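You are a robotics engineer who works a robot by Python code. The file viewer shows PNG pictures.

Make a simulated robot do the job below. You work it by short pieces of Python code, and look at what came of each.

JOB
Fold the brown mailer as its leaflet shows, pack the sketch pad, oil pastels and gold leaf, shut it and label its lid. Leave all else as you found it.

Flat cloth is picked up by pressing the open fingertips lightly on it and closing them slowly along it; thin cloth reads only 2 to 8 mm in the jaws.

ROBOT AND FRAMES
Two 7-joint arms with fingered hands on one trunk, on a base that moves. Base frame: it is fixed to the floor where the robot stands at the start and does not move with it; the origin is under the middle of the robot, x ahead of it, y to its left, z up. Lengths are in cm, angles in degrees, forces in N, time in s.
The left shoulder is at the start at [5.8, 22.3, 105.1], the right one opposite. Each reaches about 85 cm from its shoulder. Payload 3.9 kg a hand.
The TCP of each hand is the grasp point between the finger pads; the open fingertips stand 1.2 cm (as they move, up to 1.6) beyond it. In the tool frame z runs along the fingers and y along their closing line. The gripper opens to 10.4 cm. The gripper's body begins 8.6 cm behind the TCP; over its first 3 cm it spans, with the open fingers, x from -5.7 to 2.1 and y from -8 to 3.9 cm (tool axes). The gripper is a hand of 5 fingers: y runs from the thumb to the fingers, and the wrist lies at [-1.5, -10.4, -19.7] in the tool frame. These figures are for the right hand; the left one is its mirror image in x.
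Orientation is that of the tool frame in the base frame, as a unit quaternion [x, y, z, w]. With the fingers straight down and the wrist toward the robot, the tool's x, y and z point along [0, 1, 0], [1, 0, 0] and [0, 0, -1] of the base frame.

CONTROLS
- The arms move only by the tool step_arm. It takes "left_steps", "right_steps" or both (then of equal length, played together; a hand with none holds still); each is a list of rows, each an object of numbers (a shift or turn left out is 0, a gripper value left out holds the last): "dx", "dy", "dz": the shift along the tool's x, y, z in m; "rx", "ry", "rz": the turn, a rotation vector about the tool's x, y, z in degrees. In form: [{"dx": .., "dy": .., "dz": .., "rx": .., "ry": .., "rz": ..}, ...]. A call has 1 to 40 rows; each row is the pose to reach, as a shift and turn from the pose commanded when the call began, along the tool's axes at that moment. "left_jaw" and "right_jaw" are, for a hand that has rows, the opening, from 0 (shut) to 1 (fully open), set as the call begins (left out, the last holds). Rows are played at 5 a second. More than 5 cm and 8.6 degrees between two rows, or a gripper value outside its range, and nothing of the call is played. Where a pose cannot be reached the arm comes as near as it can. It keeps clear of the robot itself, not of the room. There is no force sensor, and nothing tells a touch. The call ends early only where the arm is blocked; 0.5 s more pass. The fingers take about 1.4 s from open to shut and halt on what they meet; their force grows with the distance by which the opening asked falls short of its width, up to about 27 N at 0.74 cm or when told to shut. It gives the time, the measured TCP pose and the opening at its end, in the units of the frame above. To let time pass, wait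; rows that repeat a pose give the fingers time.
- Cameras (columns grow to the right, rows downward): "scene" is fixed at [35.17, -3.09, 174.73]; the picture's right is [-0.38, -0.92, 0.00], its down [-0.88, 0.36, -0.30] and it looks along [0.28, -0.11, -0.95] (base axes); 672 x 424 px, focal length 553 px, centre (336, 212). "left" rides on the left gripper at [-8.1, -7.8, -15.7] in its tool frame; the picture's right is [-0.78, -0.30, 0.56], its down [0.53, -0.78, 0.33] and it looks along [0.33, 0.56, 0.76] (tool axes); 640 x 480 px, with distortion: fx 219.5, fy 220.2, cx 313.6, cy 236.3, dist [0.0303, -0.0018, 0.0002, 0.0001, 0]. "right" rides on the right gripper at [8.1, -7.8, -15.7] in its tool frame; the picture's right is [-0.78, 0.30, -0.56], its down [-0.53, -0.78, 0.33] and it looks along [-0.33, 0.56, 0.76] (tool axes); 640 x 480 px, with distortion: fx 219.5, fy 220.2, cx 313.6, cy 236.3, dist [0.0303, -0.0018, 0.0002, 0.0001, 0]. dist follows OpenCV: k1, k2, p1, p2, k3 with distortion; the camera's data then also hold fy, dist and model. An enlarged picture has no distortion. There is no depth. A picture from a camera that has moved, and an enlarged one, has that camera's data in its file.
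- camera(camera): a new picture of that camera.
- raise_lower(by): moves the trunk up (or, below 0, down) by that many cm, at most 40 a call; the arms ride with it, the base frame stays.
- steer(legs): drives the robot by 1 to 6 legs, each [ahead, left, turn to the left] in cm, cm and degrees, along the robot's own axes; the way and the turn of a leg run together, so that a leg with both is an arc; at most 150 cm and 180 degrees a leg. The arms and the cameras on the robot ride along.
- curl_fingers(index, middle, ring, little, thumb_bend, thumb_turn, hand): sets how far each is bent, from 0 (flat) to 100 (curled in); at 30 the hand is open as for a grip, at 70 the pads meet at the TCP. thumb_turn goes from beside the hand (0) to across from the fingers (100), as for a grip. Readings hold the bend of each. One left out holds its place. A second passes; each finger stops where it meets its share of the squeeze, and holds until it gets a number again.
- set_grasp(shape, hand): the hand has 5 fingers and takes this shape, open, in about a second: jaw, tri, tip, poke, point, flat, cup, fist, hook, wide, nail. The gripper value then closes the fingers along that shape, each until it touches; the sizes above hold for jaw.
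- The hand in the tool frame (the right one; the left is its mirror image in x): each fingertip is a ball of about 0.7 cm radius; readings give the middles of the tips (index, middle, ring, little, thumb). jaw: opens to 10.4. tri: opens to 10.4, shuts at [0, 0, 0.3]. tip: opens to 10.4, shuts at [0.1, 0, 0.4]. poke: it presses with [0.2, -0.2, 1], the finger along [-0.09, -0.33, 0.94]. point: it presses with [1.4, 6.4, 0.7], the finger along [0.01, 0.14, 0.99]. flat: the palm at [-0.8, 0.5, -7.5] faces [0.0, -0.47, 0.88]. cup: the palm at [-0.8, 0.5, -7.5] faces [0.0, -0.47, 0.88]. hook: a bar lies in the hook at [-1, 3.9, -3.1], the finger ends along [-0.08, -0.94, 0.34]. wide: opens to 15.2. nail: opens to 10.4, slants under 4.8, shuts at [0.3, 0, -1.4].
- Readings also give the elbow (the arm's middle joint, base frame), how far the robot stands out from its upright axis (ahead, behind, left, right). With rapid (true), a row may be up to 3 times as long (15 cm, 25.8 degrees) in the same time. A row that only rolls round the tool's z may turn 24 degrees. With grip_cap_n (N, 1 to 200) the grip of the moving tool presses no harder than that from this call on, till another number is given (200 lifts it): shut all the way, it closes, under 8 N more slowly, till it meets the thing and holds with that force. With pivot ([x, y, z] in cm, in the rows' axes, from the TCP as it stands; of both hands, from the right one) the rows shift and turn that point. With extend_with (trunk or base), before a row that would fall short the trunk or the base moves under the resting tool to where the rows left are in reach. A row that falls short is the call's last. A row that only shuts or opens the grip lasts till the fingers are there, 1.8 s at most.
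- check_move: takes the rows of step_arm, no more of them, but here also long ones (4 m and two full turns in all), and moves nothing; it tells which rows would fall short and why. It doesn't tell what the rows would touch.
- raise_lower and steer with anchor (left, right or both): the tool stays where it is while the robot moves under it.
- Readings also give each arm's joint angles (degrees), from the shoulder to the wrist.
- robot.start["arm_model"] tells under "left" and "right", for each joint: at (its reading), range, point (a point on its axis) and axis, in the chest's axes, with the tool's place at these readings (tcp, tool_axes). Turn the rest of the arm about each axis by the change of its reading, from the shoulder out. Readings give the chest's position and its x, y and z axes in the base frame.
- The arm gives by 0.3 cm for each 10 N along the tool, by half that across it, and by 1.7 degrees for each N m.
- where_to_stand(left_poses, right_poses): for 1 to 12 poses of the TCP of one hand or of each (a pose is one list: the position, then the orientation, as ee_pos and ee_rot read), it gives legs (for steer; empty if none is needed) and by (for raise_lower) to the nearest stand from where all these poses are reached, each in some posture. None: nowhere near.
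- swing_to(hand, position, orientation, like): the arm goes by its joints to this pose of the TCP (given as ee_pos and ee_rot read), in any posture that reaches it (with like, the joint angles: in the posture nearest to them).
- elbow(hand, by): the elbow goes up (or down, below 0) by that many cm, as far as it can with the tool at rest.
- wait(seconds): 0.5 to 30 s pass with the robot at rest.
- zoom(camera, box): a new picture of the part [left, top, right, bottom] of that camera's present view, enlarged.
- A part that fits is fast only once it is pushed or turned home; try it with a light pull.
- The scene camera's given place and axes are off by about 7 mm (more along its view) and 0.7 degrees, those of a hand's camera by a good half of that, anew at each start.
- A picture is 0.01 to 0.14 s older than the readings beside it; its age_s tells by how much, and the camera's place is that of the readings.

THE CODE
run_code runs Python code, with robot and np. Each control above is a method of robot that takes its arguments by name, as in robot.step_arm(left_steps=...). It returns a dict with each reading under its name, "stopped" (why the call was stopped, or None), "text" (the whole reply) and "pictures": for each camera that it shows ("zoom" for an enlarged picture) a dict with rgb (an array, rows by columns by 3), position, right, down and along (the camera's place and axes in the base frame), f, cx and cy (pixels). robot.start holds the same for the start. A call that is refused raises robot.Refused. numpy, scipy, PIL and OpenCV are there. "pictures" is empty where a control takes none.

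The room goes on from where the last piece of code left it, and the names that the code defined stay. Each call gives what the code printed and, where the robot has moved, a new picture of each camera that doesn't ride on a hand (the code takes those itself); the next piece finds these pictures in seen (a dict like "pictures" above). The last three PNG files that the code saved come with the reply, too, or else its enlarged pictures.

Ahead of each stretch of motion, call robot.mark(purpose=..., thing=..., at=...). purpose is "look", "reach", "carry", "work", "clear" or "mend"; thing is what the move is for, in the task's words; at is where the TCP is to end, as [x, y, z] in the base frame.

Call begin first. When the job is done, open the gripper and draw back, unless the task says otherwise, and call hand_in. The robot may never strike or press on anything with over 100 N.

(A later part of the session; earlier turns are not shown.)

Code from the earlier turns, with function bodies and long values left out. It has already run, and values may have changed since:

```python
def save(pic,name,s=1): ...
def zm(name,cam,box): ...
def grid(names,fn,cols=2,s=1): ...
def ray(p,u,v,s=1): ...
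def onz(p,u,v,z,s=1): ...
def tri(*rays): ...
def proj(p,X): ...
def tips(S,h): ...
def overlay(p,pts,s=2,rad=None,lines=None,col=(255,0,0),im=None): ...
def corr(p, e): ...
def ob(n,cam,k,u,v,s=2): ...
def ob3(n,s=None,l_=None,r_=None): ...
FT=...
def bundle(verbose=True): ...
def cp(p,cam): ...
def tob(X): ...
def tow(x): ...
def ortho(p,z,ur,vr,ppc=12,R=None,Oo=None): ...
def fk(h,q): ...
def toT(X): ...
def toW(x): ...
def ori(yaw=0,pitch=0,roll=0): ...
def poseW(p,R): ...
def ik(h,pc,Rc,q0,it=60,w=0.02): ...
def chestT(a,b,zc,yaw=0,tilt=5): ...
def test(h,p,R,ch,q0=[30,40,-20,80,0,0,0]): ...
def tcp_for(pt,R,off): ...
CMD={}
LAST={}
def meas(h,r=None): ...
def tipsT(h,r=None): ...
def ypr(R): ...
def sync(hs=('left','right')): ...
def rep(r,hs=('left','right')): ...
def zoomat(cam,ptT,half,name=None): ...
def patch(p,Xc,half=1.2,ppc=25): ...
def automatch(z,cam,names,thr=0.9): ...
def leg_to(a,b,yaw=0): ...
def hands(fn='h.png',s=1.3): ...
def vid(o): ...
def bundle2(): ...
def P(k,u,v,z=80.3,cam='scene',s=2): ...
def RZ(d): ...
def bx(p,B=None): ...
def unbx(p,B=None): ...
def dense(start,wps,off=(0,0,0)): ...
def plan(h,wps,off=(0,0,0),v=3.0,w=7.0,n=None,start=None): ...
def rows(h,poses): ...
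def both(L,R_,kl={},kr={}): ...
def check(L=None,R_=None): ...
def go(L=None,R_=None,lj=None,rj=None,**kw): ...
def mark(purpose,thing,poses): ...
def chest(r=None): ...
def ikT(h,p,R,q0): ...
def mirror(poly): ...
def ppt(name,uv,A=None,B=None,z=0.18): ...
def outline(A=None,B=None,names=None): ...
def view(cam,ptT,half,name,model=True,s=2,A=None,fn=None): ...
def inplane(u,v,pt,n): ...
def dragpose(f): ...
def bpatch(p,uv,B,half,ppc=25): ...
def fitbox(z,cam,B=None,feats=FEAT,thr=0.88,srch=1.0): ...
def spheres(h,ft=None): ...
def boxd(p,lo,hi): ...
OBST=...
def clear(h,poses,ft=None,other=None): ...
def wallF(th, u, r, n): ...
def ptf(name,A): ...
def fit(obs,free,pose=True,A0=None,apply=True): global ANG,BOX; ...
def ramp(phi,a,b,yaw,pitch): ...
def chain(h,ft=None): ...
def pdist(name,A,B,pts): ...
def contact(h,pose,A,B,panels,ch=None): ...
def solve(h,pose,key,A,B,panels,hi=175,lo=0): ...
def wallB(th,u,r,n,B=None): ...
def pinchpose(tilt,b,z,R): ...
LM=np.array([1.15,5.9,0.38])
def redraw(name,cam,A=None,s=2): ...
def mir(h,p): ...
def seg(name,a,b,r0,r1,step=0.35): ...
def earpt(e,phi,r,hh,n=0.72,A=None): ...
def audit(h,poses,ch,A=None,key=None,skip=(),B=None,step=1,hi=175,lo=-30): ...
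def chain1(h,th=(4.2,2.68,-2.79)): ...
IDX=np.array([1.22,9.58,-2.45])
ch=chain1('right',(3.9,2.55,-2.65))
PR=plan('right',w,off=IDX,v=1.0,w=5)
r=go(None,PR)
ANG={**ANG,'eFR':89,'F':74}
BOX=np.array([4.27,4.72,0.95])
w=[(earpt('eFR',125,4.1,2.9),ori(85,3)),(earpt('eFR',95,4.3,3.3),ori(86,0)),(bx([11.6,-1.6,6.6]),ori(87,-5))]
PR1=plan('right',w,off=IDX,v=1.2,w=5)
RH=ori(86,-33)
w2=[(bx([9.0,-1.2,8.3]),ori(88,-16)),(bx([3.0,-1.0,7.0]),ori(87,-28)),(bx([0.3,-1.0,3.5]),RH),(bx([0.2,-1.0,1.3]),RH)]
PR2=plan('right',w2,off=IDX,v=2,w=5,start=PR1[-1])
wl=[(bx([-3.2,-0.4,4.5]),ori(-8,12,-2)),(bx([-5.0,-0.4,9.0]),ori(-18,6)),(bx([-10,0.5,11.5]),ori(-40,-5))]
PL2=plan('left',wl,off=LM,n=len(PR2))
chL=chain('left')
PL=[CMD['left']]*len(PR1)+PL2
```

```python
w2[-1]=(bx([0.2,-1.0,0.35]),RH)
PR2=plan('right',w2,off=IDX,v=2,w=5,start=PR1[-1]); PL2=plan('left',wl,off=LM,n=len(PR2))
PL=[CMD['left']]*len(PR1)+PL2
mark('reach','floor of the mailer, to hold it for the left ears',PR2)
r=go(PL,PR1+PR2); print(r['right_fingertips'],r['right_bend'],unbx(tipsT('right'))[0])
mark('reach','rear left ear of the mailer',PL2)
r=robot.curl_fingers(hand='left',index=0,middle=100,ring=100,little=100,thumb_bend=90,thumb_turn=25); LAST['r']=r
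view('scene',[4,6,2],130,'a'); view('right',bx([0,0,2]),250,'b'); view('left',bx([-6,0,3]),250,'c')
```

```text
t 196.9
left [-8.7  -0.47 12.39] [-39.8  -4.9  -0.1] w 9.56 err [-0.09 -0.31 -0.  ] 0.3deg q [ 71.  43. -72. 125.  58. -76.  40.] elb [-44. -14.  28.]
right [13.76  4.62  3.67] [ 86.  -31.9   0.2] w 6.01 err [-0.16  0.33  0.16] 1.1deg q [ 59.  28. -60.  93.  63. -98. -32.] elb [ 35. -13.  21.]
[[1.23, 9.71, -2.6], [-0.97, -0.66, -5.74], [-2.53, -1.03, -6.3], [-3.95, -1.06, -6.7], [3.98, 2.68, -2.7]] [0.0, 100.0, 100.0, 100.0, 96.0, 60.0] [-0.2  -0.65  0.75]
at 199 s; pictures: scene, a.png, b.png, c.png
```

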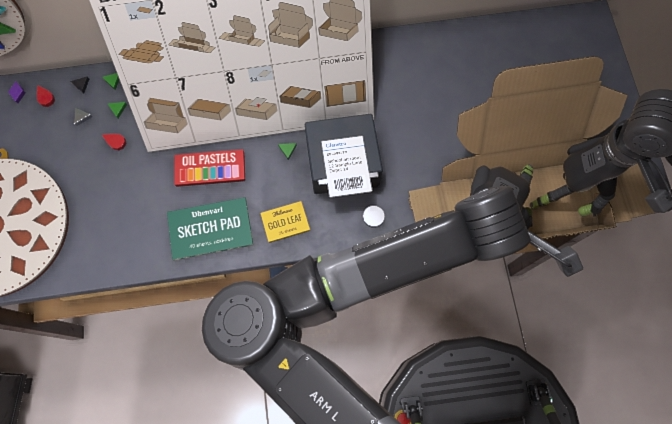

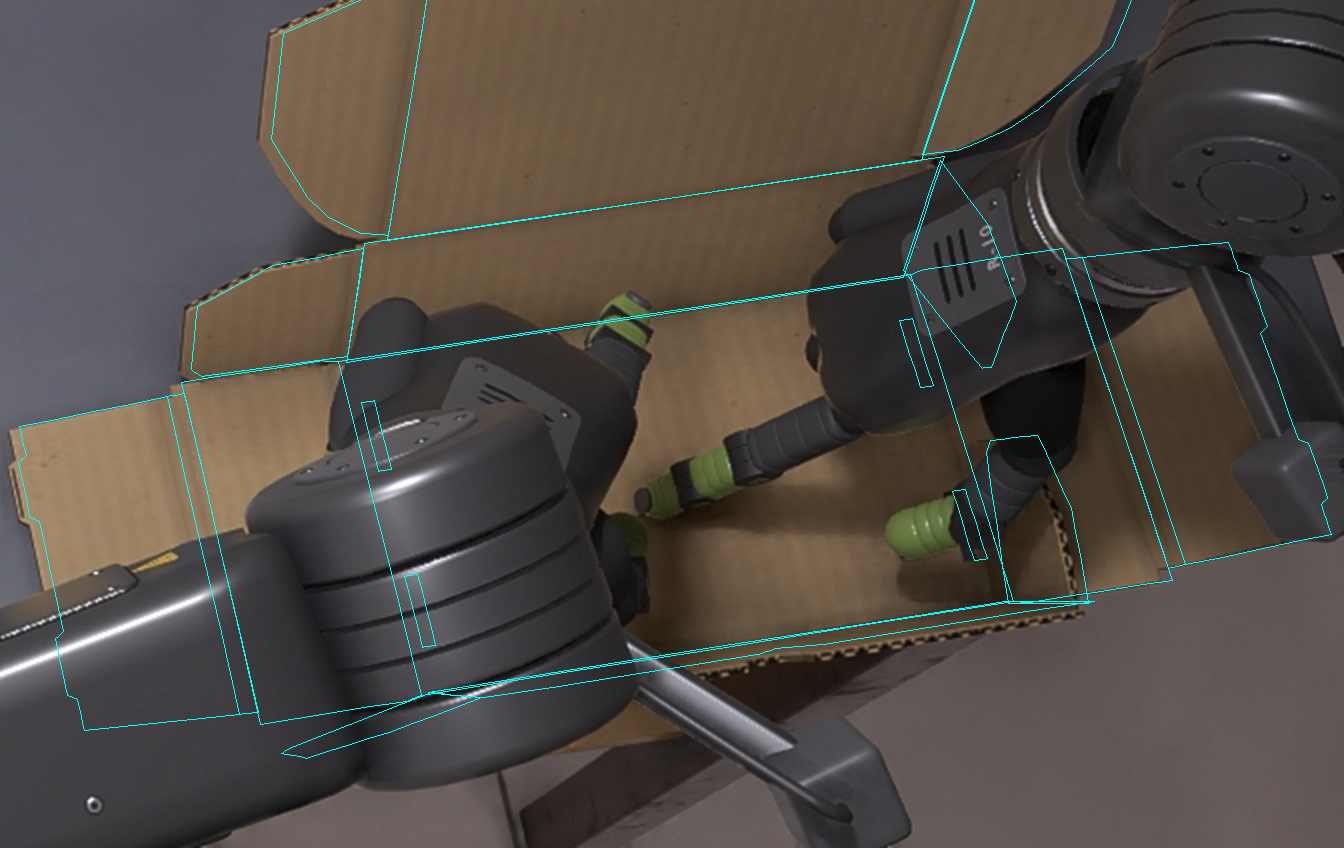

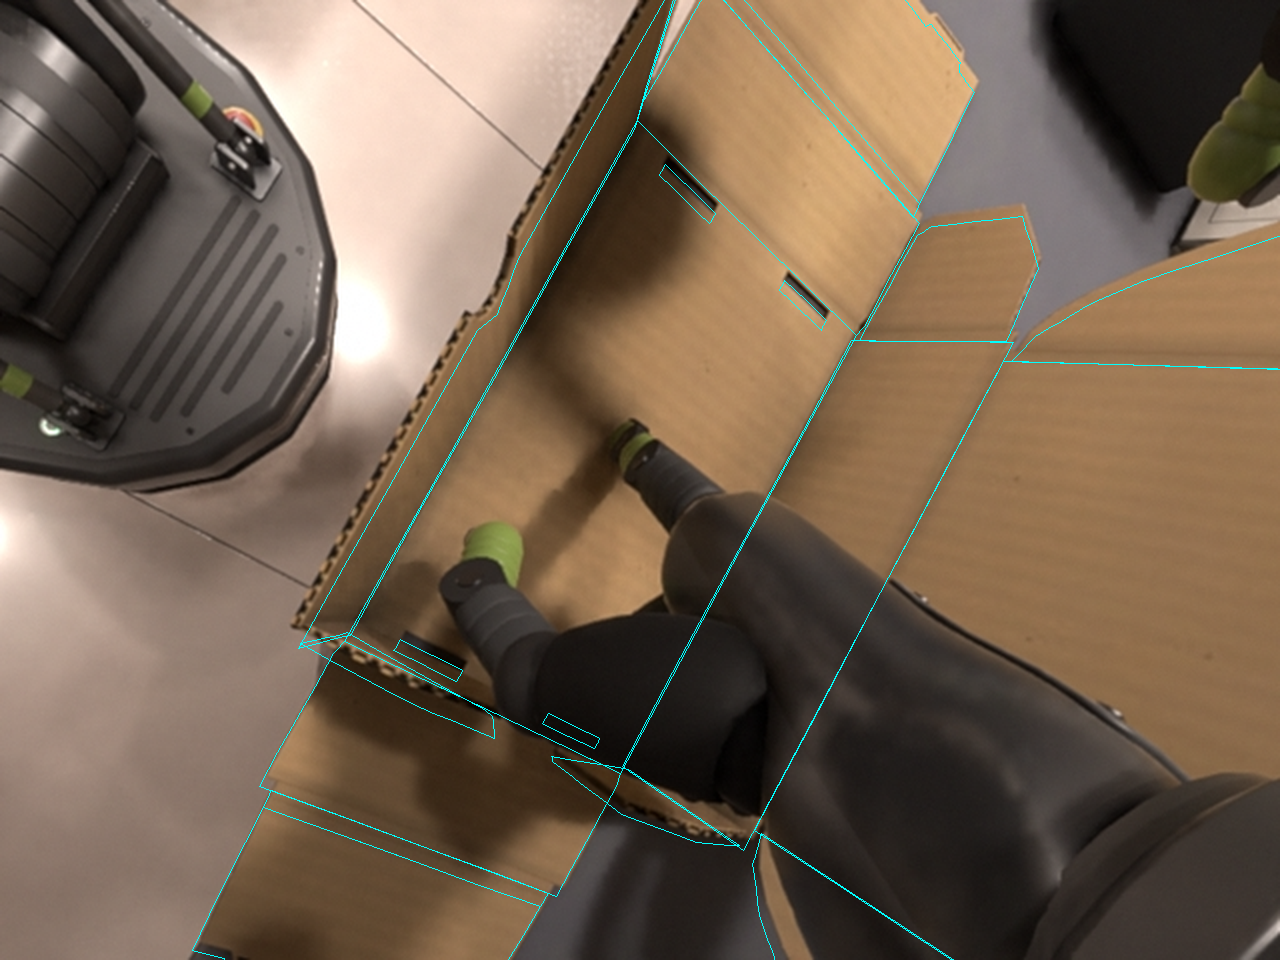

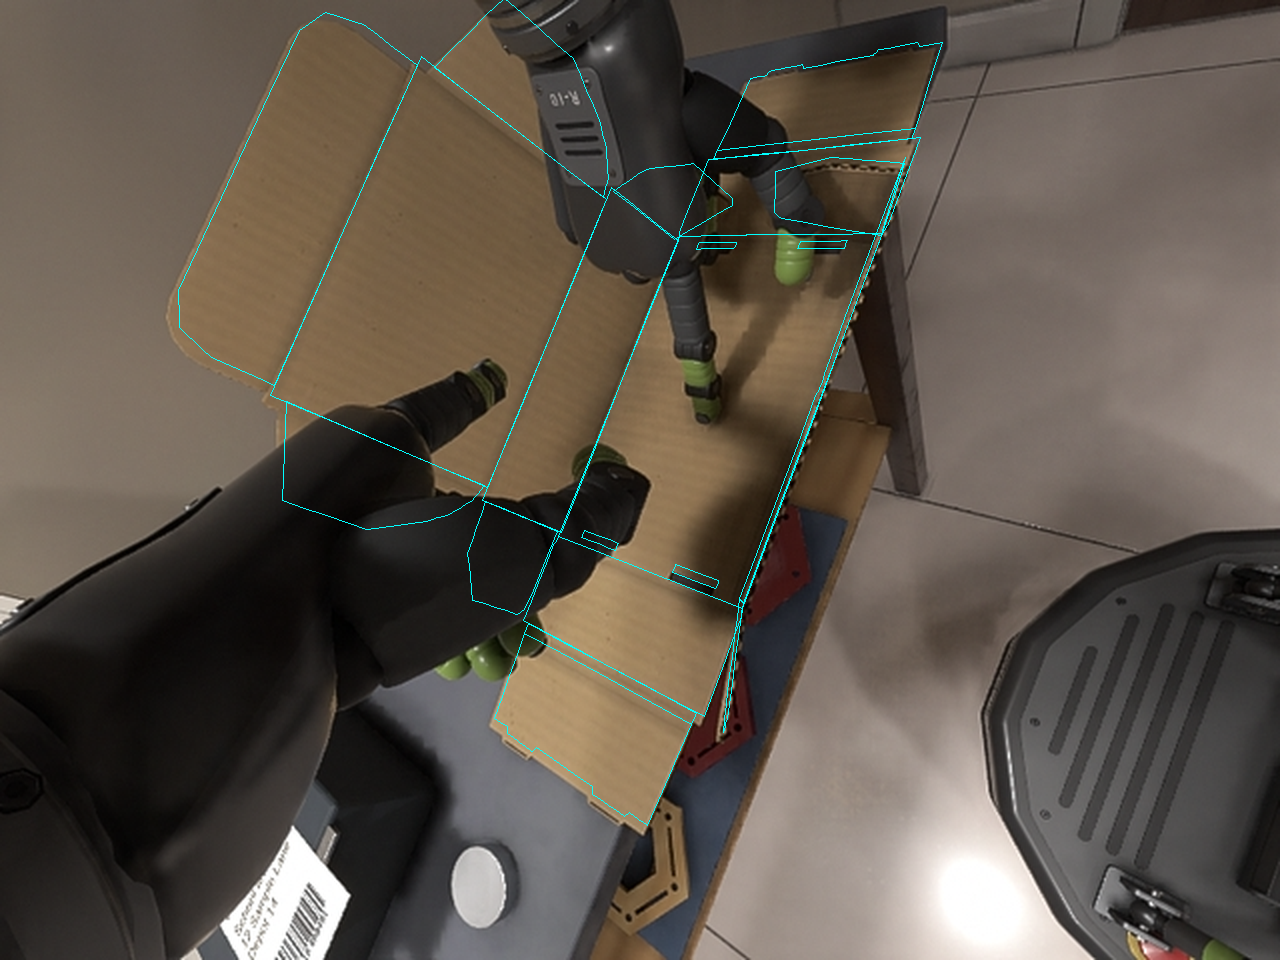

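```python
obs=[('a','scene','iL',(-21.84,5.49),10,431),('a','scene','wL',(-13.82,21.05),270,33),('a','scene','F',(10.1,-11.57),1083,614,0.09),('a','scene','lid',(-9.28,11.8),381,240),('a','scene','lid',(9.28,11.8),916,157),
('c','left','iL',(-21.84,-5.49),643,835),('c','left','iL',(-21.84,5.49),490,726),('c','left','iR',(21.84,-5.49),940,46),('c','left','iR',(21.84,5.49),750,82),('b','right','iL',(-21.84,5.49),977,79),('b','right','F',(10.1,-11.57),293,626,0.09),('b','right','oR',(15.93,-6.2),260,779),
('c','left','eFL',(-15.66,-9.77),720,740,0.09),('a','scene','eBL',(-15.66,9.77),187,308,0.09),('a','scene','eFR',(13.19,-11.15),1058,510,0.09)]
fit(obs,['F','B','eFL','eBL','eFR','wL']); by=BOX[2]
LI=mir('left',IDX); chl=chain1('left',(4.6,2.7,-2.9))
def spheres(h,ft=None):
    ft=np.array(FT.get(h) if FT.get(h) is not None else LAST['r'][h+'_fingertips']) if ft is None else np.array(ft); s=1 if h=='right' else -1
    S_=[('t%d'%i,ft[i],0.8) for i in range(5)]
    for i,x in enumerate([0.9,-1.1,-3.0,-4.7]):
        m=np.array([s*x,2.7,-7.4]); S_+=[('k%d'%i,m,1.3),('f%d'%i,(m+ft[i])/2,1.0)]
        if ft[i][2]<-4: S_+=[('p%d'%i,np.array([s*x,2.0,-2.8]),1.0),('d%d'%i,np.array([s*x,-0.6,-2.8]),0.9)]
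    tb=np.array([s*1.0,-3.2,-10.0]); S_+=[('tb',tb,2.2),('tm',(tb+ft[4])/2,1.4)]
    S_+=[('palm',np.array([s*-1.5,-1.5,-10]),2.8),('w0',np.array([s*-1.5,-6,-14.2]),3.6),('w',np.array([s*-1.5,-10.4,-19.7]),5.2),('cam',np.array([s*8.5,-8.6,-16.8]),2.6),('stalk',np.array([s*4,-8,-16]),1.2)]
    return S_
FT1=np.array([[1.22,9.58,-2.45],[-0.97,-0.66,-5.74],[-2.53,-1.03,-6.3],[-3.95,-1.06,-6.7],[4.6,2.7,-2.9]])
FT={'left':FT1*[-1,1,1],'right':None}
OBST['disc']=([-27,4,0],[-22.8,8.2,1.5])
w1=[(bx([-12.5,4.8,10.0]),ori(-55,-12)),(bx([-15.0,8.0,6.6]),ori(-66,-14)),(bx([-15.0,9.7,5.0]),ori(-68,-14)),(bx([-14.6,9.3,2.9]),ori(-68,-14))]
P1=plan('left',w1,off=LI,v=2,w=5)
audit('left',P1,chl)
w=[(earpt('eBL',ph,r,hh),ori(-y+by,pt)) for ph,r,hh,y,pt in [(0,4.4,3.1,68,-12),(25,4.3,2.9,68,-9),(50,4.25,2.7,68,-5),(75,4.2,2.6,67,-2),(100,4.1,2.6,65,1),(120,4.0,2.6,62,3),(140,3.9,2.7,59,4),(165,3.8,2.8,57,4)]]
P2=plan('left',w,off=LI,v=1.0,w=5,start=P1[-1])
audit('left',P2,chl,key='eBL',step=2); check(P1+P2); clear('left',P1+P2)
```

```text
{'F': 72.48, 'B': 64.43, 'eFL': -9.47, 'eBL': -1.32, 'eFR': 93.54, 'wL': -3.49} [3.91 4.64 0.97] res [0.02 0.02 0.1  0.07 0.1  0.18 0.2  0.14 0.08 0.2  0.09 0.14 0.05 0.01 0.22]
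0  | (8.44, 'lid', 'I0.0')
1  | (7.54, 'lid', 'I0.0')
2  | (6.64, 'lid', 'I0.0')
3  | (5.78, 'wL', 'I0.0')
4  | (4.97, 'wL', 'I0.0')
5  | (3.66, 'wL', 'I0.0')
6  | (2.63, 'wL', 'I0.0')
7  | (1.79, 'eBL', 'I0.0')
8  | (1.07, 'eBL', 'I0.0')
9  | (0.57, 'eBL', 'I0.3')
10  | (0.28, 'eBL', 'I1.4')
0 eBL=1 by I1.4 at [-15.4  10.5  -0.6] | (2.94, 'oL', 'I0.0')
2 eBL=23 by I1.8 at [-15.5  10.1  -0.9] | (2.18, 'oL', 'I0.0')
4 eBL=41 by I1.8 at [-15.7   9.8  -0.9] | (2.62, 'oL', 'I0.0')
6 eBL=65 by I0.0 at [-14.2   8.7  -0.7] | (3.07, 'oL', 'I0.0')
8 eBL=91 by I0.0 at [-14.1   8.7  -0.7] | (3.32, 'oL', 'I0.0')
10 eBL=117 by I0.0 at [-14.1   8.7  -0.7] | (3.12, 'iL', 'Rm0.0')
12 eBL=144 by I0.0 at [-13.9   8.8  -0.7] | (2.11, 'B', 'I0.0')
14 eBL=165 by I0.0 at [-13.9   8.9  -0.7] | (1.01, 'B', 'I0.0')
26 rows: every row is in reach
left fingertips at the last pose, as now bent (base frame): [[57.1, -41.7, 83.3], [55.9, -32.1, 81.8], [57.3, -31.5, 81.5], [58.8, -31.5, 81.9], [52.1, -36.4, 83.3]]
left {'table': (1.9, 't0', 12), 'printer': (-0.2, 'd3', 9), 'label': (3.0, 'd3', 7), 'disc': (3.4, 'd2', 16)}
at 199 s; pictures: scene
```

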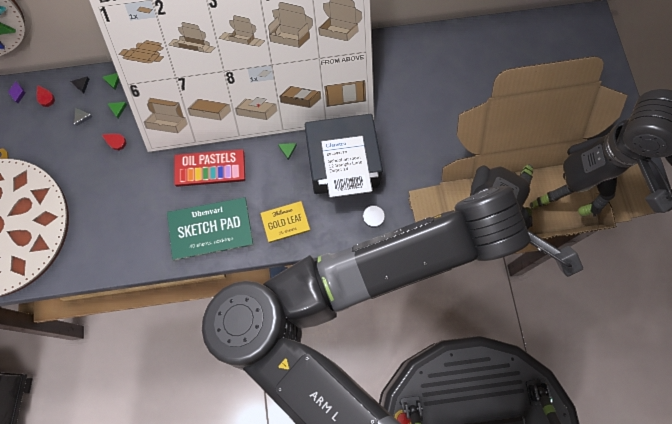

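```python
w1=[(bx([-11.5,4.8,10.0]),ori(-60,-16)),(bx([-14.2,8.0,6.9]),ori(-78,-22)),(bx([-14.4,9.9,5.2]),ori(-82,-23)),(bx([-14.2,9.5,2.9]),ori(-82,-23))]
P1=plan('left',w1,off=LI,v=2,w=5)
audit('left',P1[-5:],chl)
w=[(earpt('eBL',ph,r,hh),ori(-y+by,pt)) for ph,r,hh,y,pt in [(0,4.1,3.1,82,-22),(25,4.1,2.9,79,-18),(50,4.1,2.7,75,-13),(75,4.1,2.6,71,-8),(100,4.1,2.6,66,-3),(120,4.0,2.6,62,1),(140,3.9,2.7,59,3),(165,3.8,2.8,57,4)]]
P2=plan('left',w,off=LI,v=1.0,w=5,start=P1[-1])
audit('left',P2,chl,key='eBL',step=2); check(P1+P2); clear('left',P1+P2)
```

```text
0  | (2.03, 'wL', 'I0.0')
1  | (1.68, 'eBL', 'I0.0')
2  | (1.01, 'eBL', 'I0.0')
3  | (0.71, 'eBL', 'I0.3')
4  | (0.54, 'eBL', 'I1.4')
0 eBL=-3 by I1.4 at [-14.9  10.8  -0.6] | (2.86, 'wL', 'I3.1')
2 eBL=21 by I1.8 at [-15.1  10.4  -0.8] | (2.17, 'oL', 'I0.0')
4 eBL=40 by I1.8 at [-15.4  10.1  -0.8] | (2.56, 'oL', 'I0.0')
6 eBL=65 by I0.0 at [-14.1   8.7  -0.7] | (3.03, 'oL', 'I0.0')
8 eBL=91 by I0.0 at [-14.1   8.7  -0.7] | (3.31, 'oL', 'I0.0')
10 eBL=117 by I0.0 at [-14.1   8.7  -0.7] | (3.15, 'B', 'I0.0')
12 eBL=144 by I0.0 at [-13.9   8.8  -0.7] | (2.12, 'B', 'I0.0')
14 eBL=165 by I0.0 at [-13.9   8.9  -0.7] | (1.01, 'B', 'I0.0')
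27 rows: every row is in reach
left fingertips at the last pose, as now bent (base frame): [[57.1, -41.7, 83.3], [55.9, -32.1, 81.8], [57.3, -31.5, 81.5], [58.8, -31.5, 81.9], [52.1, -36.4, 83.3]]
left {'table': (1.8, 't0', 13), 'printer': (1.2, 'd3', 15), 'label': (4.0, 'd3', 16), 'disc': (4.9, 'd2', 18)}
at 199 s; pictures: scene
```

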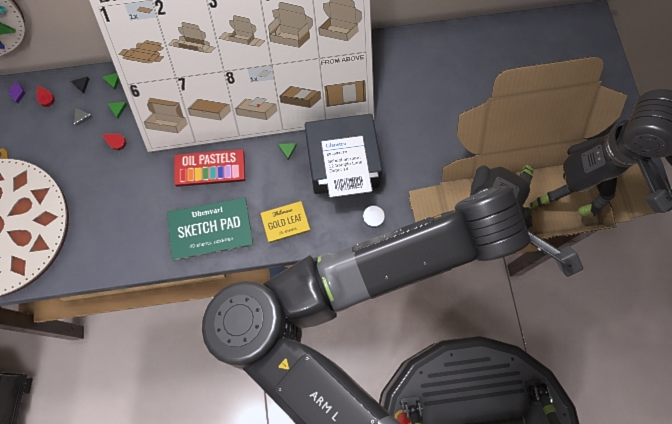

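```python
def tips_now(h):
    import re,ast
    t=robot.check_move(**{h+'_steps':[{'dx':0.0}]})['text']
    m=re.search(h+r' fingertips.*?: (\[\[.*?\]\])',t); W=np.array(ast.literal_eval(m.group(1)))
    p,R=CMD[h]; return (np.array([toT(x) for x in W])-p)@R
print(tips_now('left').round(2))
def boxlines(lo,hi):
    import itertools
    c=np.array(list(itertools.product(*zip(lo,hi))),float); return [toW(np.array([c[i],c[j]])) for i in range(8) for j in range(i) if (c[i]!=c[j]).sum()==1]
z=zoomat('left',[-24,12,3],130,'c'); overlay(cp(z,'left'),None,2,lines=boxlines(*OBST['printer'])+boxlines(*OBST['disc']),col=(0,255,255)).save('c.png')
z=zoomat('scene',[-27,13,3],80,'a'); overlay(cp(z,'scene'),None,2,lines=boxlines(*OBST['printer'])+boxlines(*OBST['disc']),col=(0,255,255)).save('a.png')
```

```text
[[-1.04  9.19 -2.2 ]
 [ 0.99 -0.37 -1.36]
 [ 2.46 -0.52 -1.05]
 [ 3.92 -0.01 -1.49]
 [-4.04  2.47 -2.61]]
at 199 s; pictures: scene, c.png, a.png
```

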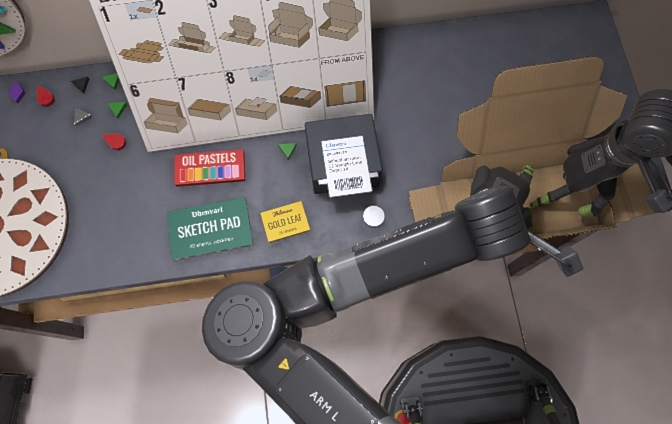

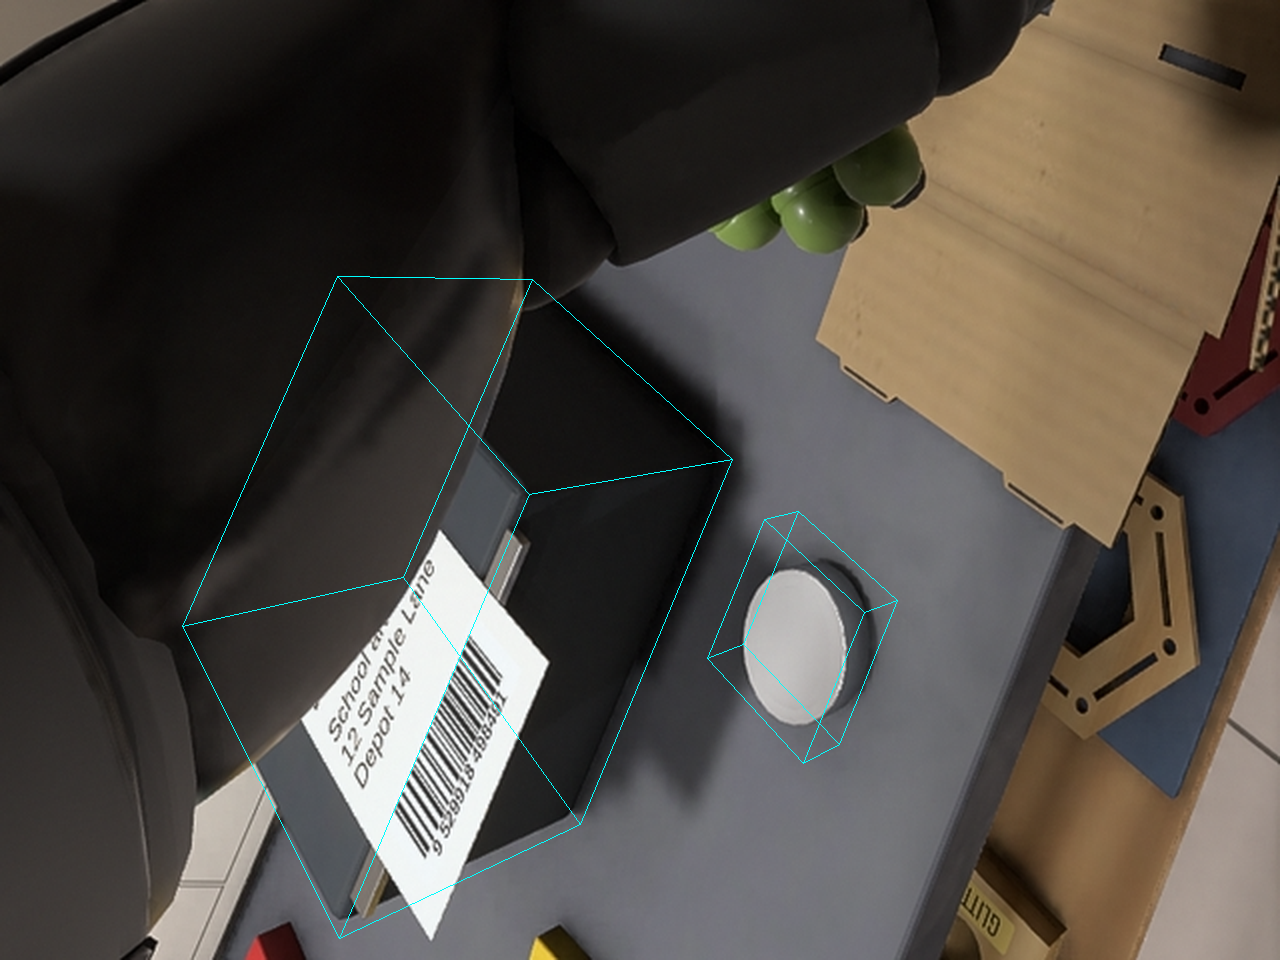

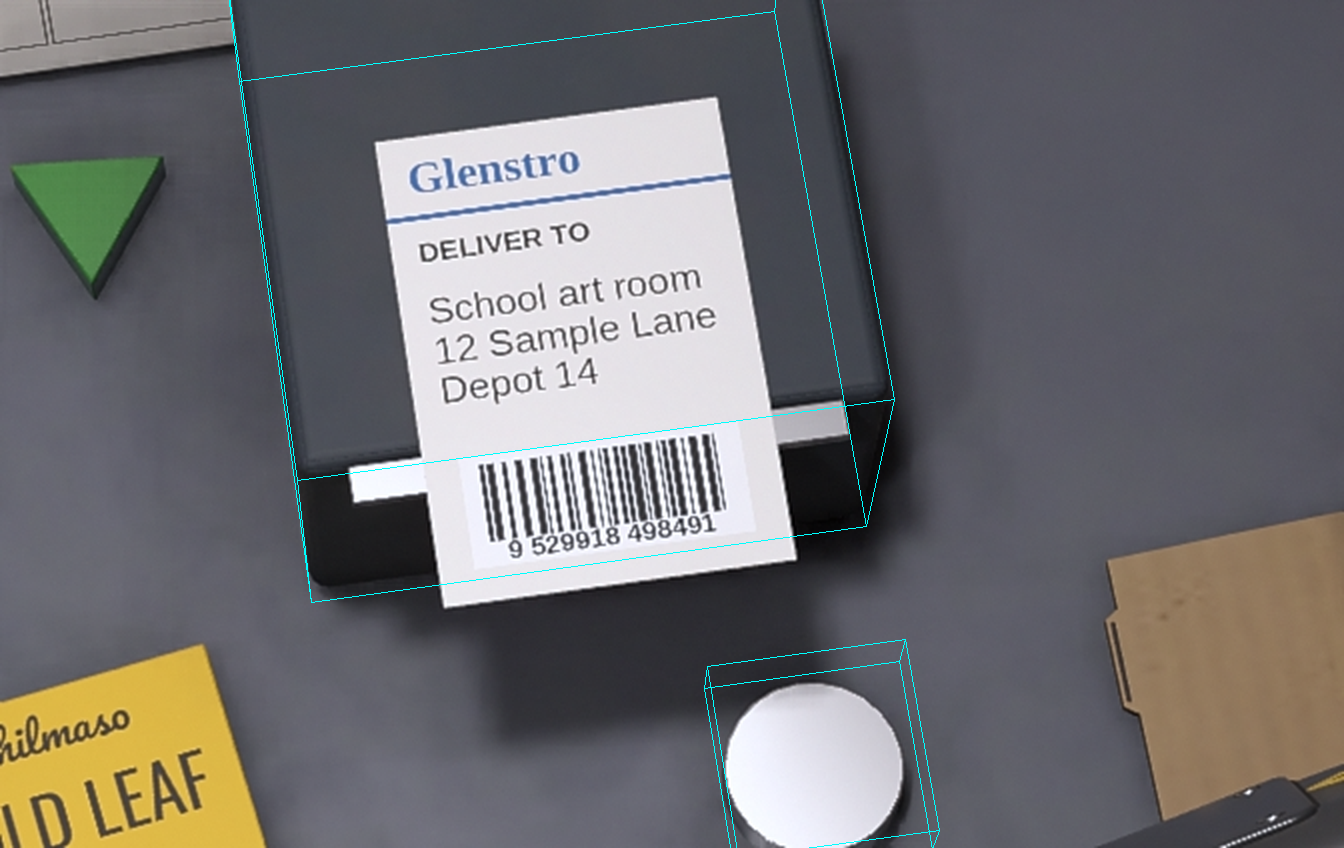

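```python
clear('left',P1+P2,ft=tips_now('left'))
mark('reach','rear left ear of the mailer',P1)
r=go(P1); print(r['left_fingertips'],r['left_bend'],unbx(tipsT('left'))[0])
if not r.get('stopped'):
    mark('work','rear left ear of the mailer',P2)
    r=go(P2); print(r['left_fingertips'],r['left_bend'],unbx(tipsT('left'))[0])
ANG={**ANG,'eBL':150}
view('scene',[-2,8,2],100,'a'); view('right',bx([-7,4,2]),120,'b'); view('left',bx([-8,5,3]),110,'c')
```

```text
left {'table': (0.5, 't2', 26), 'printer': (1.3, 't2', 15), 'label': (4.3, 't2', 15), 'disc': (3.5, 't2', 17)}
t 201.5
left [-20.57  13.51   4.46] [-82.  -22.7  -0.3] w 6.04 err [-0.27 -0.23  0.07] 0.4deg q [ 75.  34. -76.  73.  85. -78. -45.] elb [-40. -10.  28.]
right [13.6   4.76  3.77] [ 85.7 -32.    0.1] w 6.05 err [-0.32  0.47  0.26] 1.0deg q [ 59.  28. -60.  93.  63. -98. -32.] elb [ 35. -13.  20.]
[[-1.21, 9.71, -2.41], [0.93, -0.73, -5.73], [2.49, -0.87, -6.38], [3.18, -1.91, -5.08], [-4.02, 2.67, -2.65]] [0.0, 100.0, 100.0, 91.0, 97.0, 65.0] [-14.36   9.31   2.93]
t 205.2
left [-11.5    5.67   0.1 ] [-56.    3.9  -0.2] w 6.65 err [-0.22 -0.29 -0.21] 0.2deg q [ 54.  47. -71. 105.  64. -46.  -1.] elb [-46. -18.  22.]
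right [13.78  4.61  3.62] [ 85.9 -32.1   0.1] w 6.18 err [-0.14  0.32  0.11] 0.9deg q [ 59.  28. -60.  93.  63. -98. -32.] elb [ 35. -13.  21.]
[[-0.96, 10.21, -3.31], [0.93, -0.73, -5.73], [2.49, -0.87, -6.38], [3.61, -0.98, -6.69], [-3.89, 2.62, -2.47]] [0.0, 100.0, 100.0, 100.0, 96.0, 63.0] [-6.52  5.92  4.1 ]
at 207 s; pictures: scene, a.png, b.png, c.png
```

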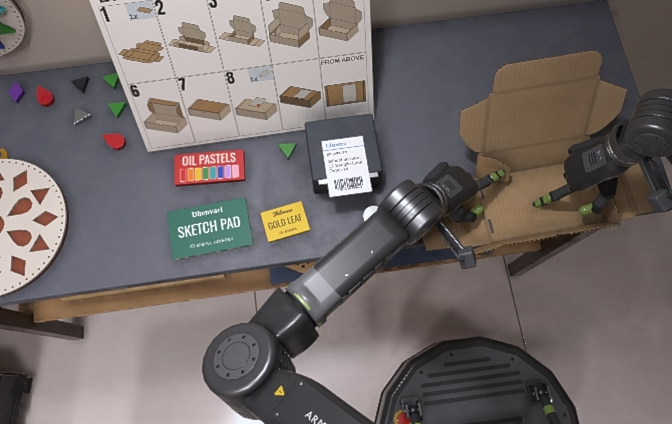

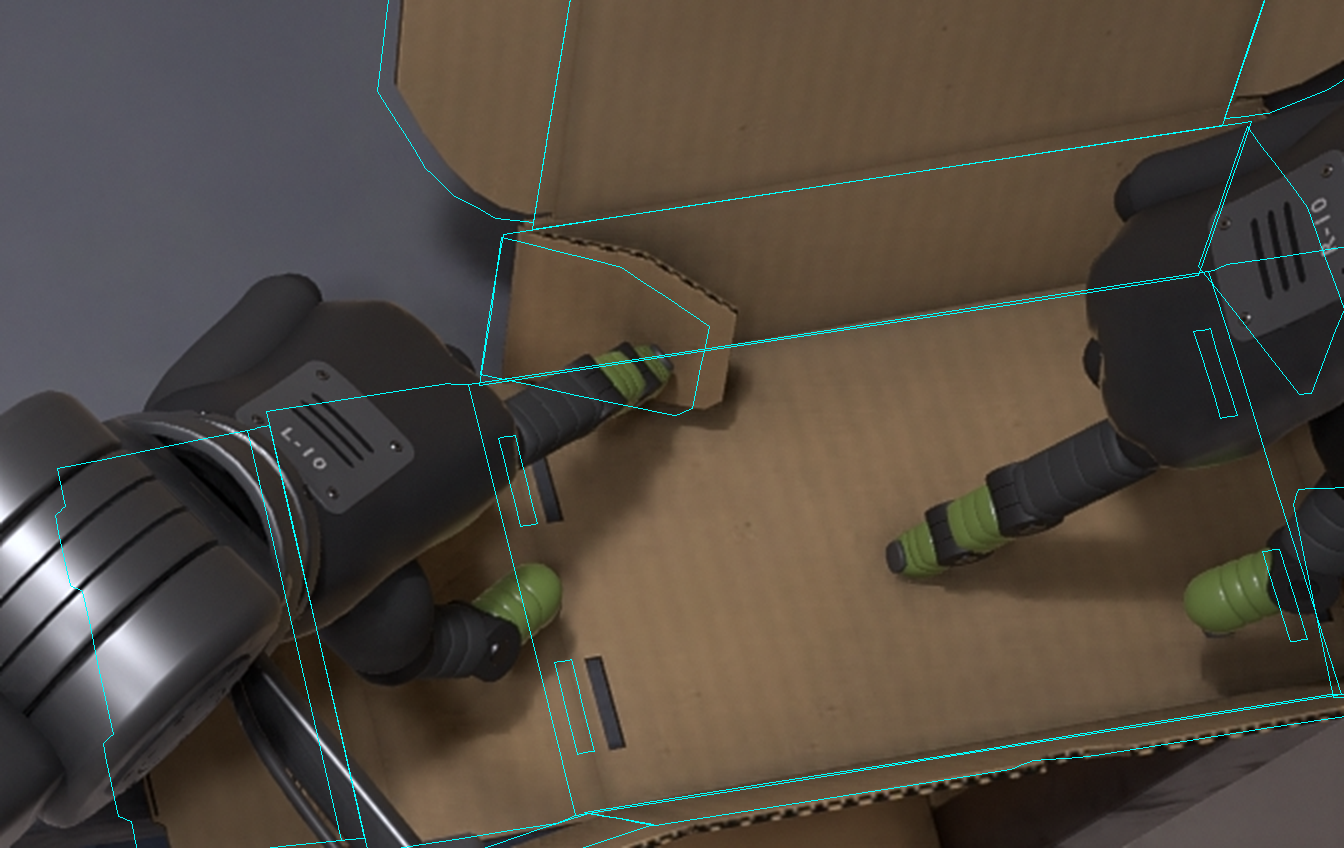

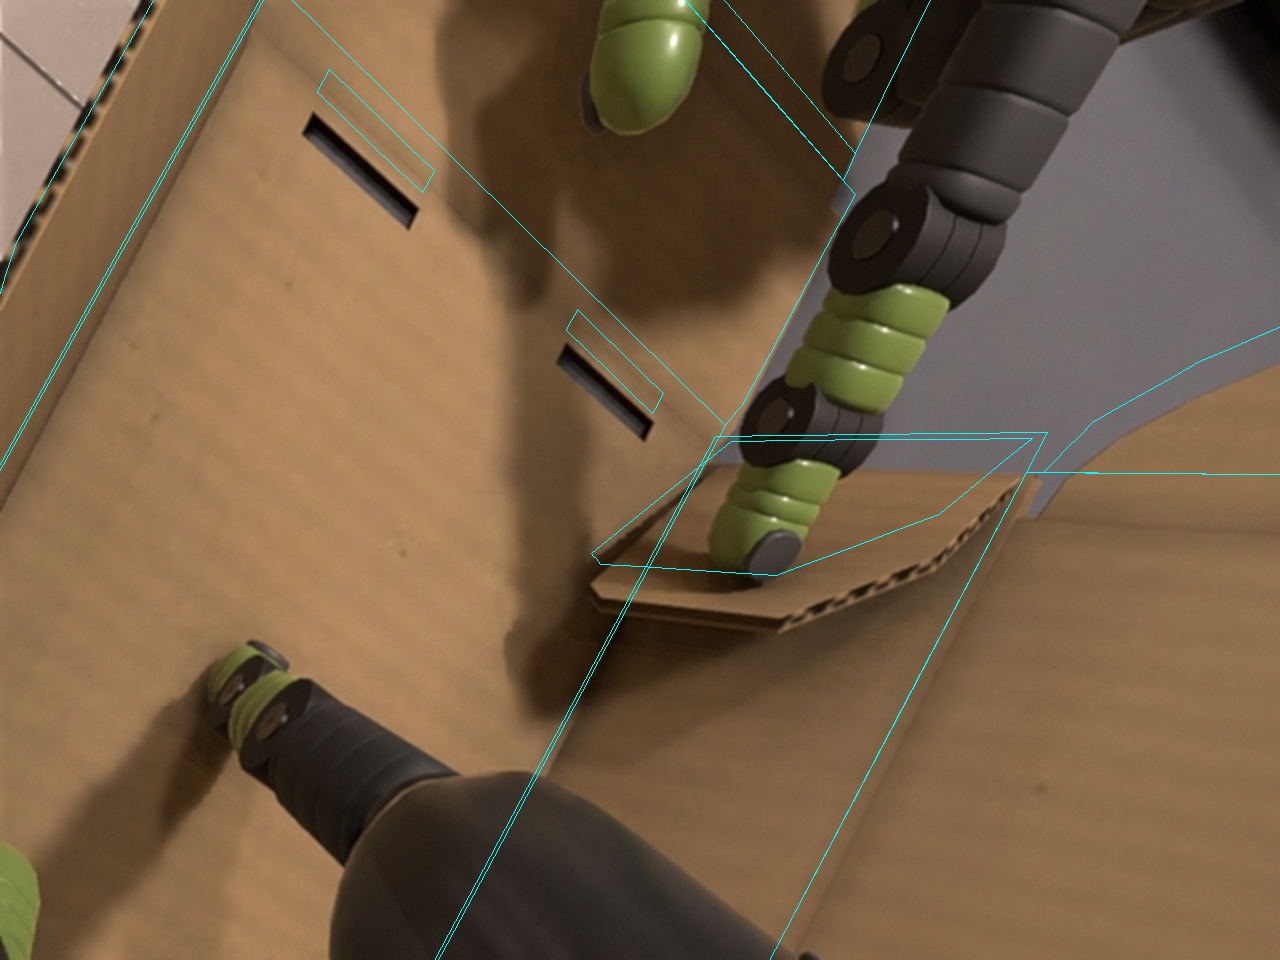

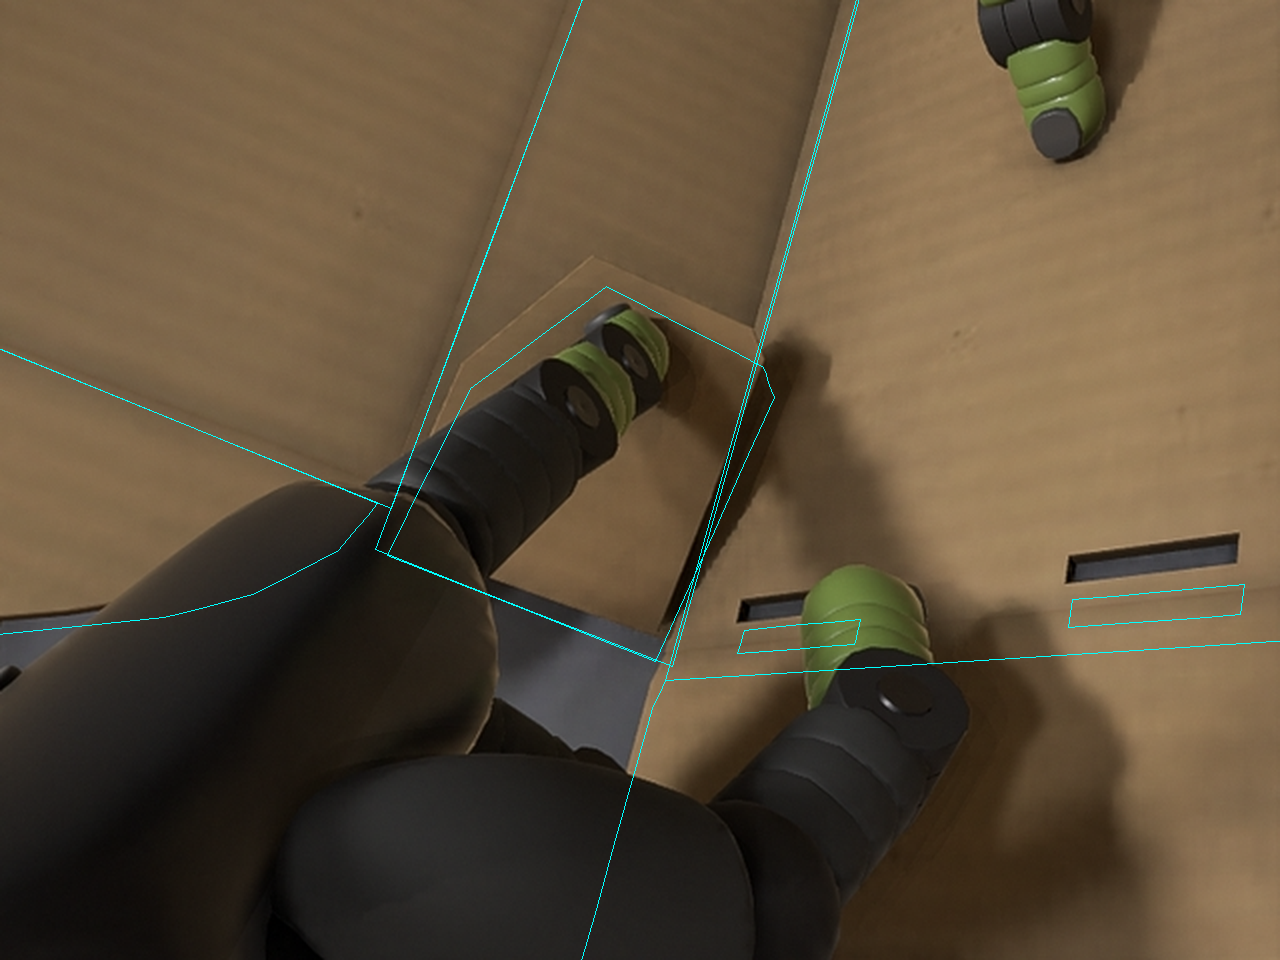

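```python
obs=[('a','scene','floor',(-9.46,-4.46),625,746),('a','scene','floor',(-9.92,-1.92),585,660),('a','scene','floor',(-9.46,1.92),563,519),('a','scene','lid',(9.28,11.8),1234,98),('a','scene','lid',(-9.28,11.8),551,215),
('a','scene','eBL',(-15.66,9.77),738,312,0.09),('a','scene','eBL',(-15.66,6.78),723,401,0.0),('a','scene','eBL',(-13.19,11.15),640,253,0.09),
('b','right','floor',(-9.92,-4.46),313,113),('b','right','floor',(-9.46,-1.92),409,229),('b','right','floor',(-9.92,1.92),567,344),('b','right','floor',(-9.46,4.46),646,441),('b','right','eBL',(-15.66,9.77),780,625,0.09),
('c','left','floor',(-9.46,-4.46),1238,534),('c','left','floor',(-9.46,-1.92),1069,556),('c','left','floor',(-9.46,4.46),743,601),('c','left','eBL',(-15.66,9.77),592,257,0.0),('c','left','eBL',(-15.66,6.78),754,328,0.0)]
fit(obs,['B','eBL']); by=BOX[2]; print(unbx(tipsT('right'))[0])
```

```text
{'B': 61.38, 'eBL': 150.74} [4.62 4.87 1.85] res [0.07 0.15 0.06 0.11 0.15 0.21 0.24 0.02 0.04 0.07 0.08 0.14 0.11 0.1  0.1  0.13 0.15 0.16]
[-0.66 -0.77  0.67]
at 207 s; pictures: none, as the robot has not moved
```

```python
FT['left']=None; chl=chain1('left',(3.95,2.62,-2.55))
Arel={**ANG,'eBL':87}
w=[(earpt('eBL',125,4.0,2.9),ori(-60,3)),(earpt('eBL',95,4.2,2.9),ori(-66,3)),(bx([-12.4,4.2,3.6]),ori(-72,3)),(bx([-12.3,9.0,3.2]),ori(-80,3)),(bx([-9.3,9.6,2.9]),ori(-82,4))]
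P1=plan('left',w,off=LI,v=1.5,w=5)
audit('left',P1,chl,A=Arel,skip=['eBL'] ); print([contact('left',p,Arel,BOX,['eBL'],chl)[0] for p in P1])
def wB(th,u,h,n=0.72): return ppt('B',[(u,6.08+h)],{**ANG,'B':th},z=-n)[0]
w=[(wB(64,-9.1,3.8),ori(-82,4)),(wB(78,-9.1,3.8),ori(-82,4)),(wB(90,-9.1,3.8),ori(-82,4))]
P2=plan('left',w,off=LI,v=0.8,w=5,start=P1[-1])
audit('left',P2,chl,A=Arel,key='B',hi=120)
for th in (80,85,90): print(th,contact('right',CMD['right'],{**Arel,'B':th},BOX,['B','lid','wR','tuck','eBR'],ch+[('w',np.array([-1.5,-10.4,-19.7]),5.2),('side',np.array([-4.3,0,-10]),1.6)]))
A2={**Arel,'B':80}
w=[(bx([-9.6,8.2,3.8]),ori(-82,3)),(bx([-12.4,8.0,4.2]),ori(-82,0)),(bx([-13.0,2,5.2]),ori(-83,-2)),(bx([-14.6,-4.5,6.2]),ori(-85,0)),(bx([-15.6,-8.9,6.0]),ori(-86,3)),(bx([-14.4,-10.3,3.1]),ori(-86,3))]
P3=plan('left',w,off=LI,v=2.0,w=5,start=P2[-1])
audit('left',P3,chl,A=A2); check(P1+P2+P3); clear('left',P1+P2+P3)
```

```text
0  | (1.87, 'B', 'I0.0')
1  | (2.99, 'B', 'I0.0')
2  | (3.32, 'B', 'I0.0')
3  | (3.02, 'iL', 'Ta0.0')
4  | (2.31, 'iL', 'Ta0.0')
5  | (2.18, 'iL', 'Ta0.0')
6  | (1.56, 'B', 'I0.0')
7  | (1.51, 'B', 'I0.0')
8  | (1.01, 'B', 'I0.0')
9  | (0.6, 'B', 'I0.7')
10  | (0.38, 'B', 'I1.8')
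[-0.94, -0.95, -0.73, 0.07, 1.3, 1.34, 1.38, 1.48, 1.0, 0.61, 0.39]
0 B=61 by I1.8 at [-10.7  10.9  -0.7] | (0.01, 'eBL', 'I1.8')
1 B=70 by I1.8 at [-10.5  10.7  -0.7] | (-0.65, 'eBL', 'I1.4')
2 B=79 by I1.8 at [-10.5  10.7  -0.7] | (-0.8, 'eBL', 'I1.4')
3 B=88 by I1.4 at [-10.3  10.6  -0.8] | (-0.84, 'eBL', 'I1.4')
4 B=92 by I1.4 at [-10.3  10.6  -0.8] | (-0.85, 'eBL', 'I1.4')
80 (1.5, 'eBR', 'Rm2.4', array([14.9, 11.3,  2.3]))
85 (1.29, 'lid', 'Lp0.0', array([ 3.4, 14.7,  2.6]))
90 (0.47, 'lid', 'side', array([ 4.3, 17.9,  2.3]))
0  | (0.13, 'B', 'I1.0')
1  | (0.84, 'eBL', 'I0.0')
2  | (1.6, 'eBL', 'I0.0')
3  | (1.66, 'eBL', 'I0.0')
4  | (1.75, 'eBL', 'I0.0')
5  | (1.9, 'eBL', 'I0.0')
6  | (2.73, 'eBL', 'I0.0')
7  | (4.17, 'eBL', 'I0.0')
8  | (3.79, 'eFL', 'I0.0')
9  | (2.32, 'eFL', 'I0.0')
10  | (1.44, 'eFL', 'I0.0')
11  | (1.22, 'eFL', 'I0.0')
12  | (1.02, 'eFL', 'I0.0')
13  | (1.32, 'eFL', 'I1.4')
30 rows: every row is in reach
left fingertips at the last pose, as now bent (base frame): [[42.2, -31.6, 83.8], [47.2, -21.6, 86.0], [48.8, -21.7, 86.6], [49.9, -21.7, 87.0], [41.8, -24.1, 83.1]]
left {'table': (1.6, 't4', 10), 'printer': (1.2, 'tb', 7), 'label': (3.0, 'tb', 7), 'disc': (3.7, 'd2', 4)}
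at 207 s; pictures: scene
```

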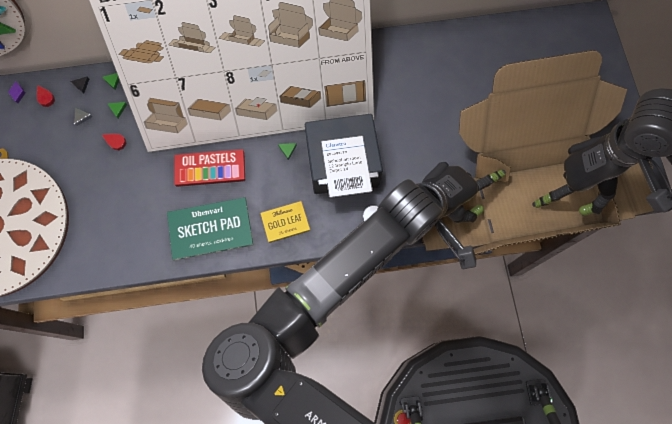

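```python
for i in range(2): robot.camera(camera='scene'); robot.camera(camera='right')
w=[(earpt('eBL',125,4.0,2.9),ori(-60,2)),(earpt('eBL',95,4.2,2.9),ori(-66,0)),(bx([-12.2,4.2,3.6]),ori(-72,-3)),(bx([-12.1,9.1,3.2]),ori(-80,-3)),(bx([-9.3,9.8,2.9]),ori(-83,1))]
P1=plan('left',w,off=LI,v=1.5,w=5)
w=[(wB(64,-9.1,3.8),ori(-83,1)),(wB(78,-9.1,3.8),ori(-83,1)),(wB(88,-9.1,3.8),ori(-83,1))]
P2=plan('left',w,off=LI,v=0.7,w=5,start=P1[-1])
print(min(contact('left',p,Arel,BOX,['wL','lid'],chl)[0] for p in P1)); clear('left',P1+P2)
pr=(CMD['right'][0]+[-0.08,0,-0.4],CMD['right'][1])
mark('work','back wall of the mailer, nudged upright',P2)
r=go(P1+P2,[pr]*(len(P1)+len(P2))); print(r['left_fingertips'][0],unbx(tipsT('left'))[0],r['right_fingertips'][0],unbx(tipsT('right'))[0])
ANG={**Arel,'B':82}
view('scene',[2,8,2],120,'a')
```

```text
0.21
left {'table': (2.0, 't4', 10), 'printer': (2.8, 'tb', 7), 'label': (4.5, 'tb', 7), 'disc': (4.4, 'd2', 4)}
t 211.5
left [-14.4   11.5    1.28] [-82.9   1.1  -0.4] w 6.38 err [-0.09 -0.18  0.01] 0.4deg q [ 63.  38. -69.  78.  97. -62. -54.] elb [-42. -13.  24.]
right [13.53  4.52  3.51] [ 86.1 -31.2   0.2] w 6.07 err [-0.31  0.23  0.4 ] 1.8deg q [ 59.  28. -60.  93.  64. -97. -32.] elb [ 35. -13.  20.]
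[-1.1, 10.06, -3.04] [-8.74  7.07  4.51] [1.29, 9.7, -2.63] [-0.85 -0.94  0.74]
at 212 s; pictures: scene, a.png
```

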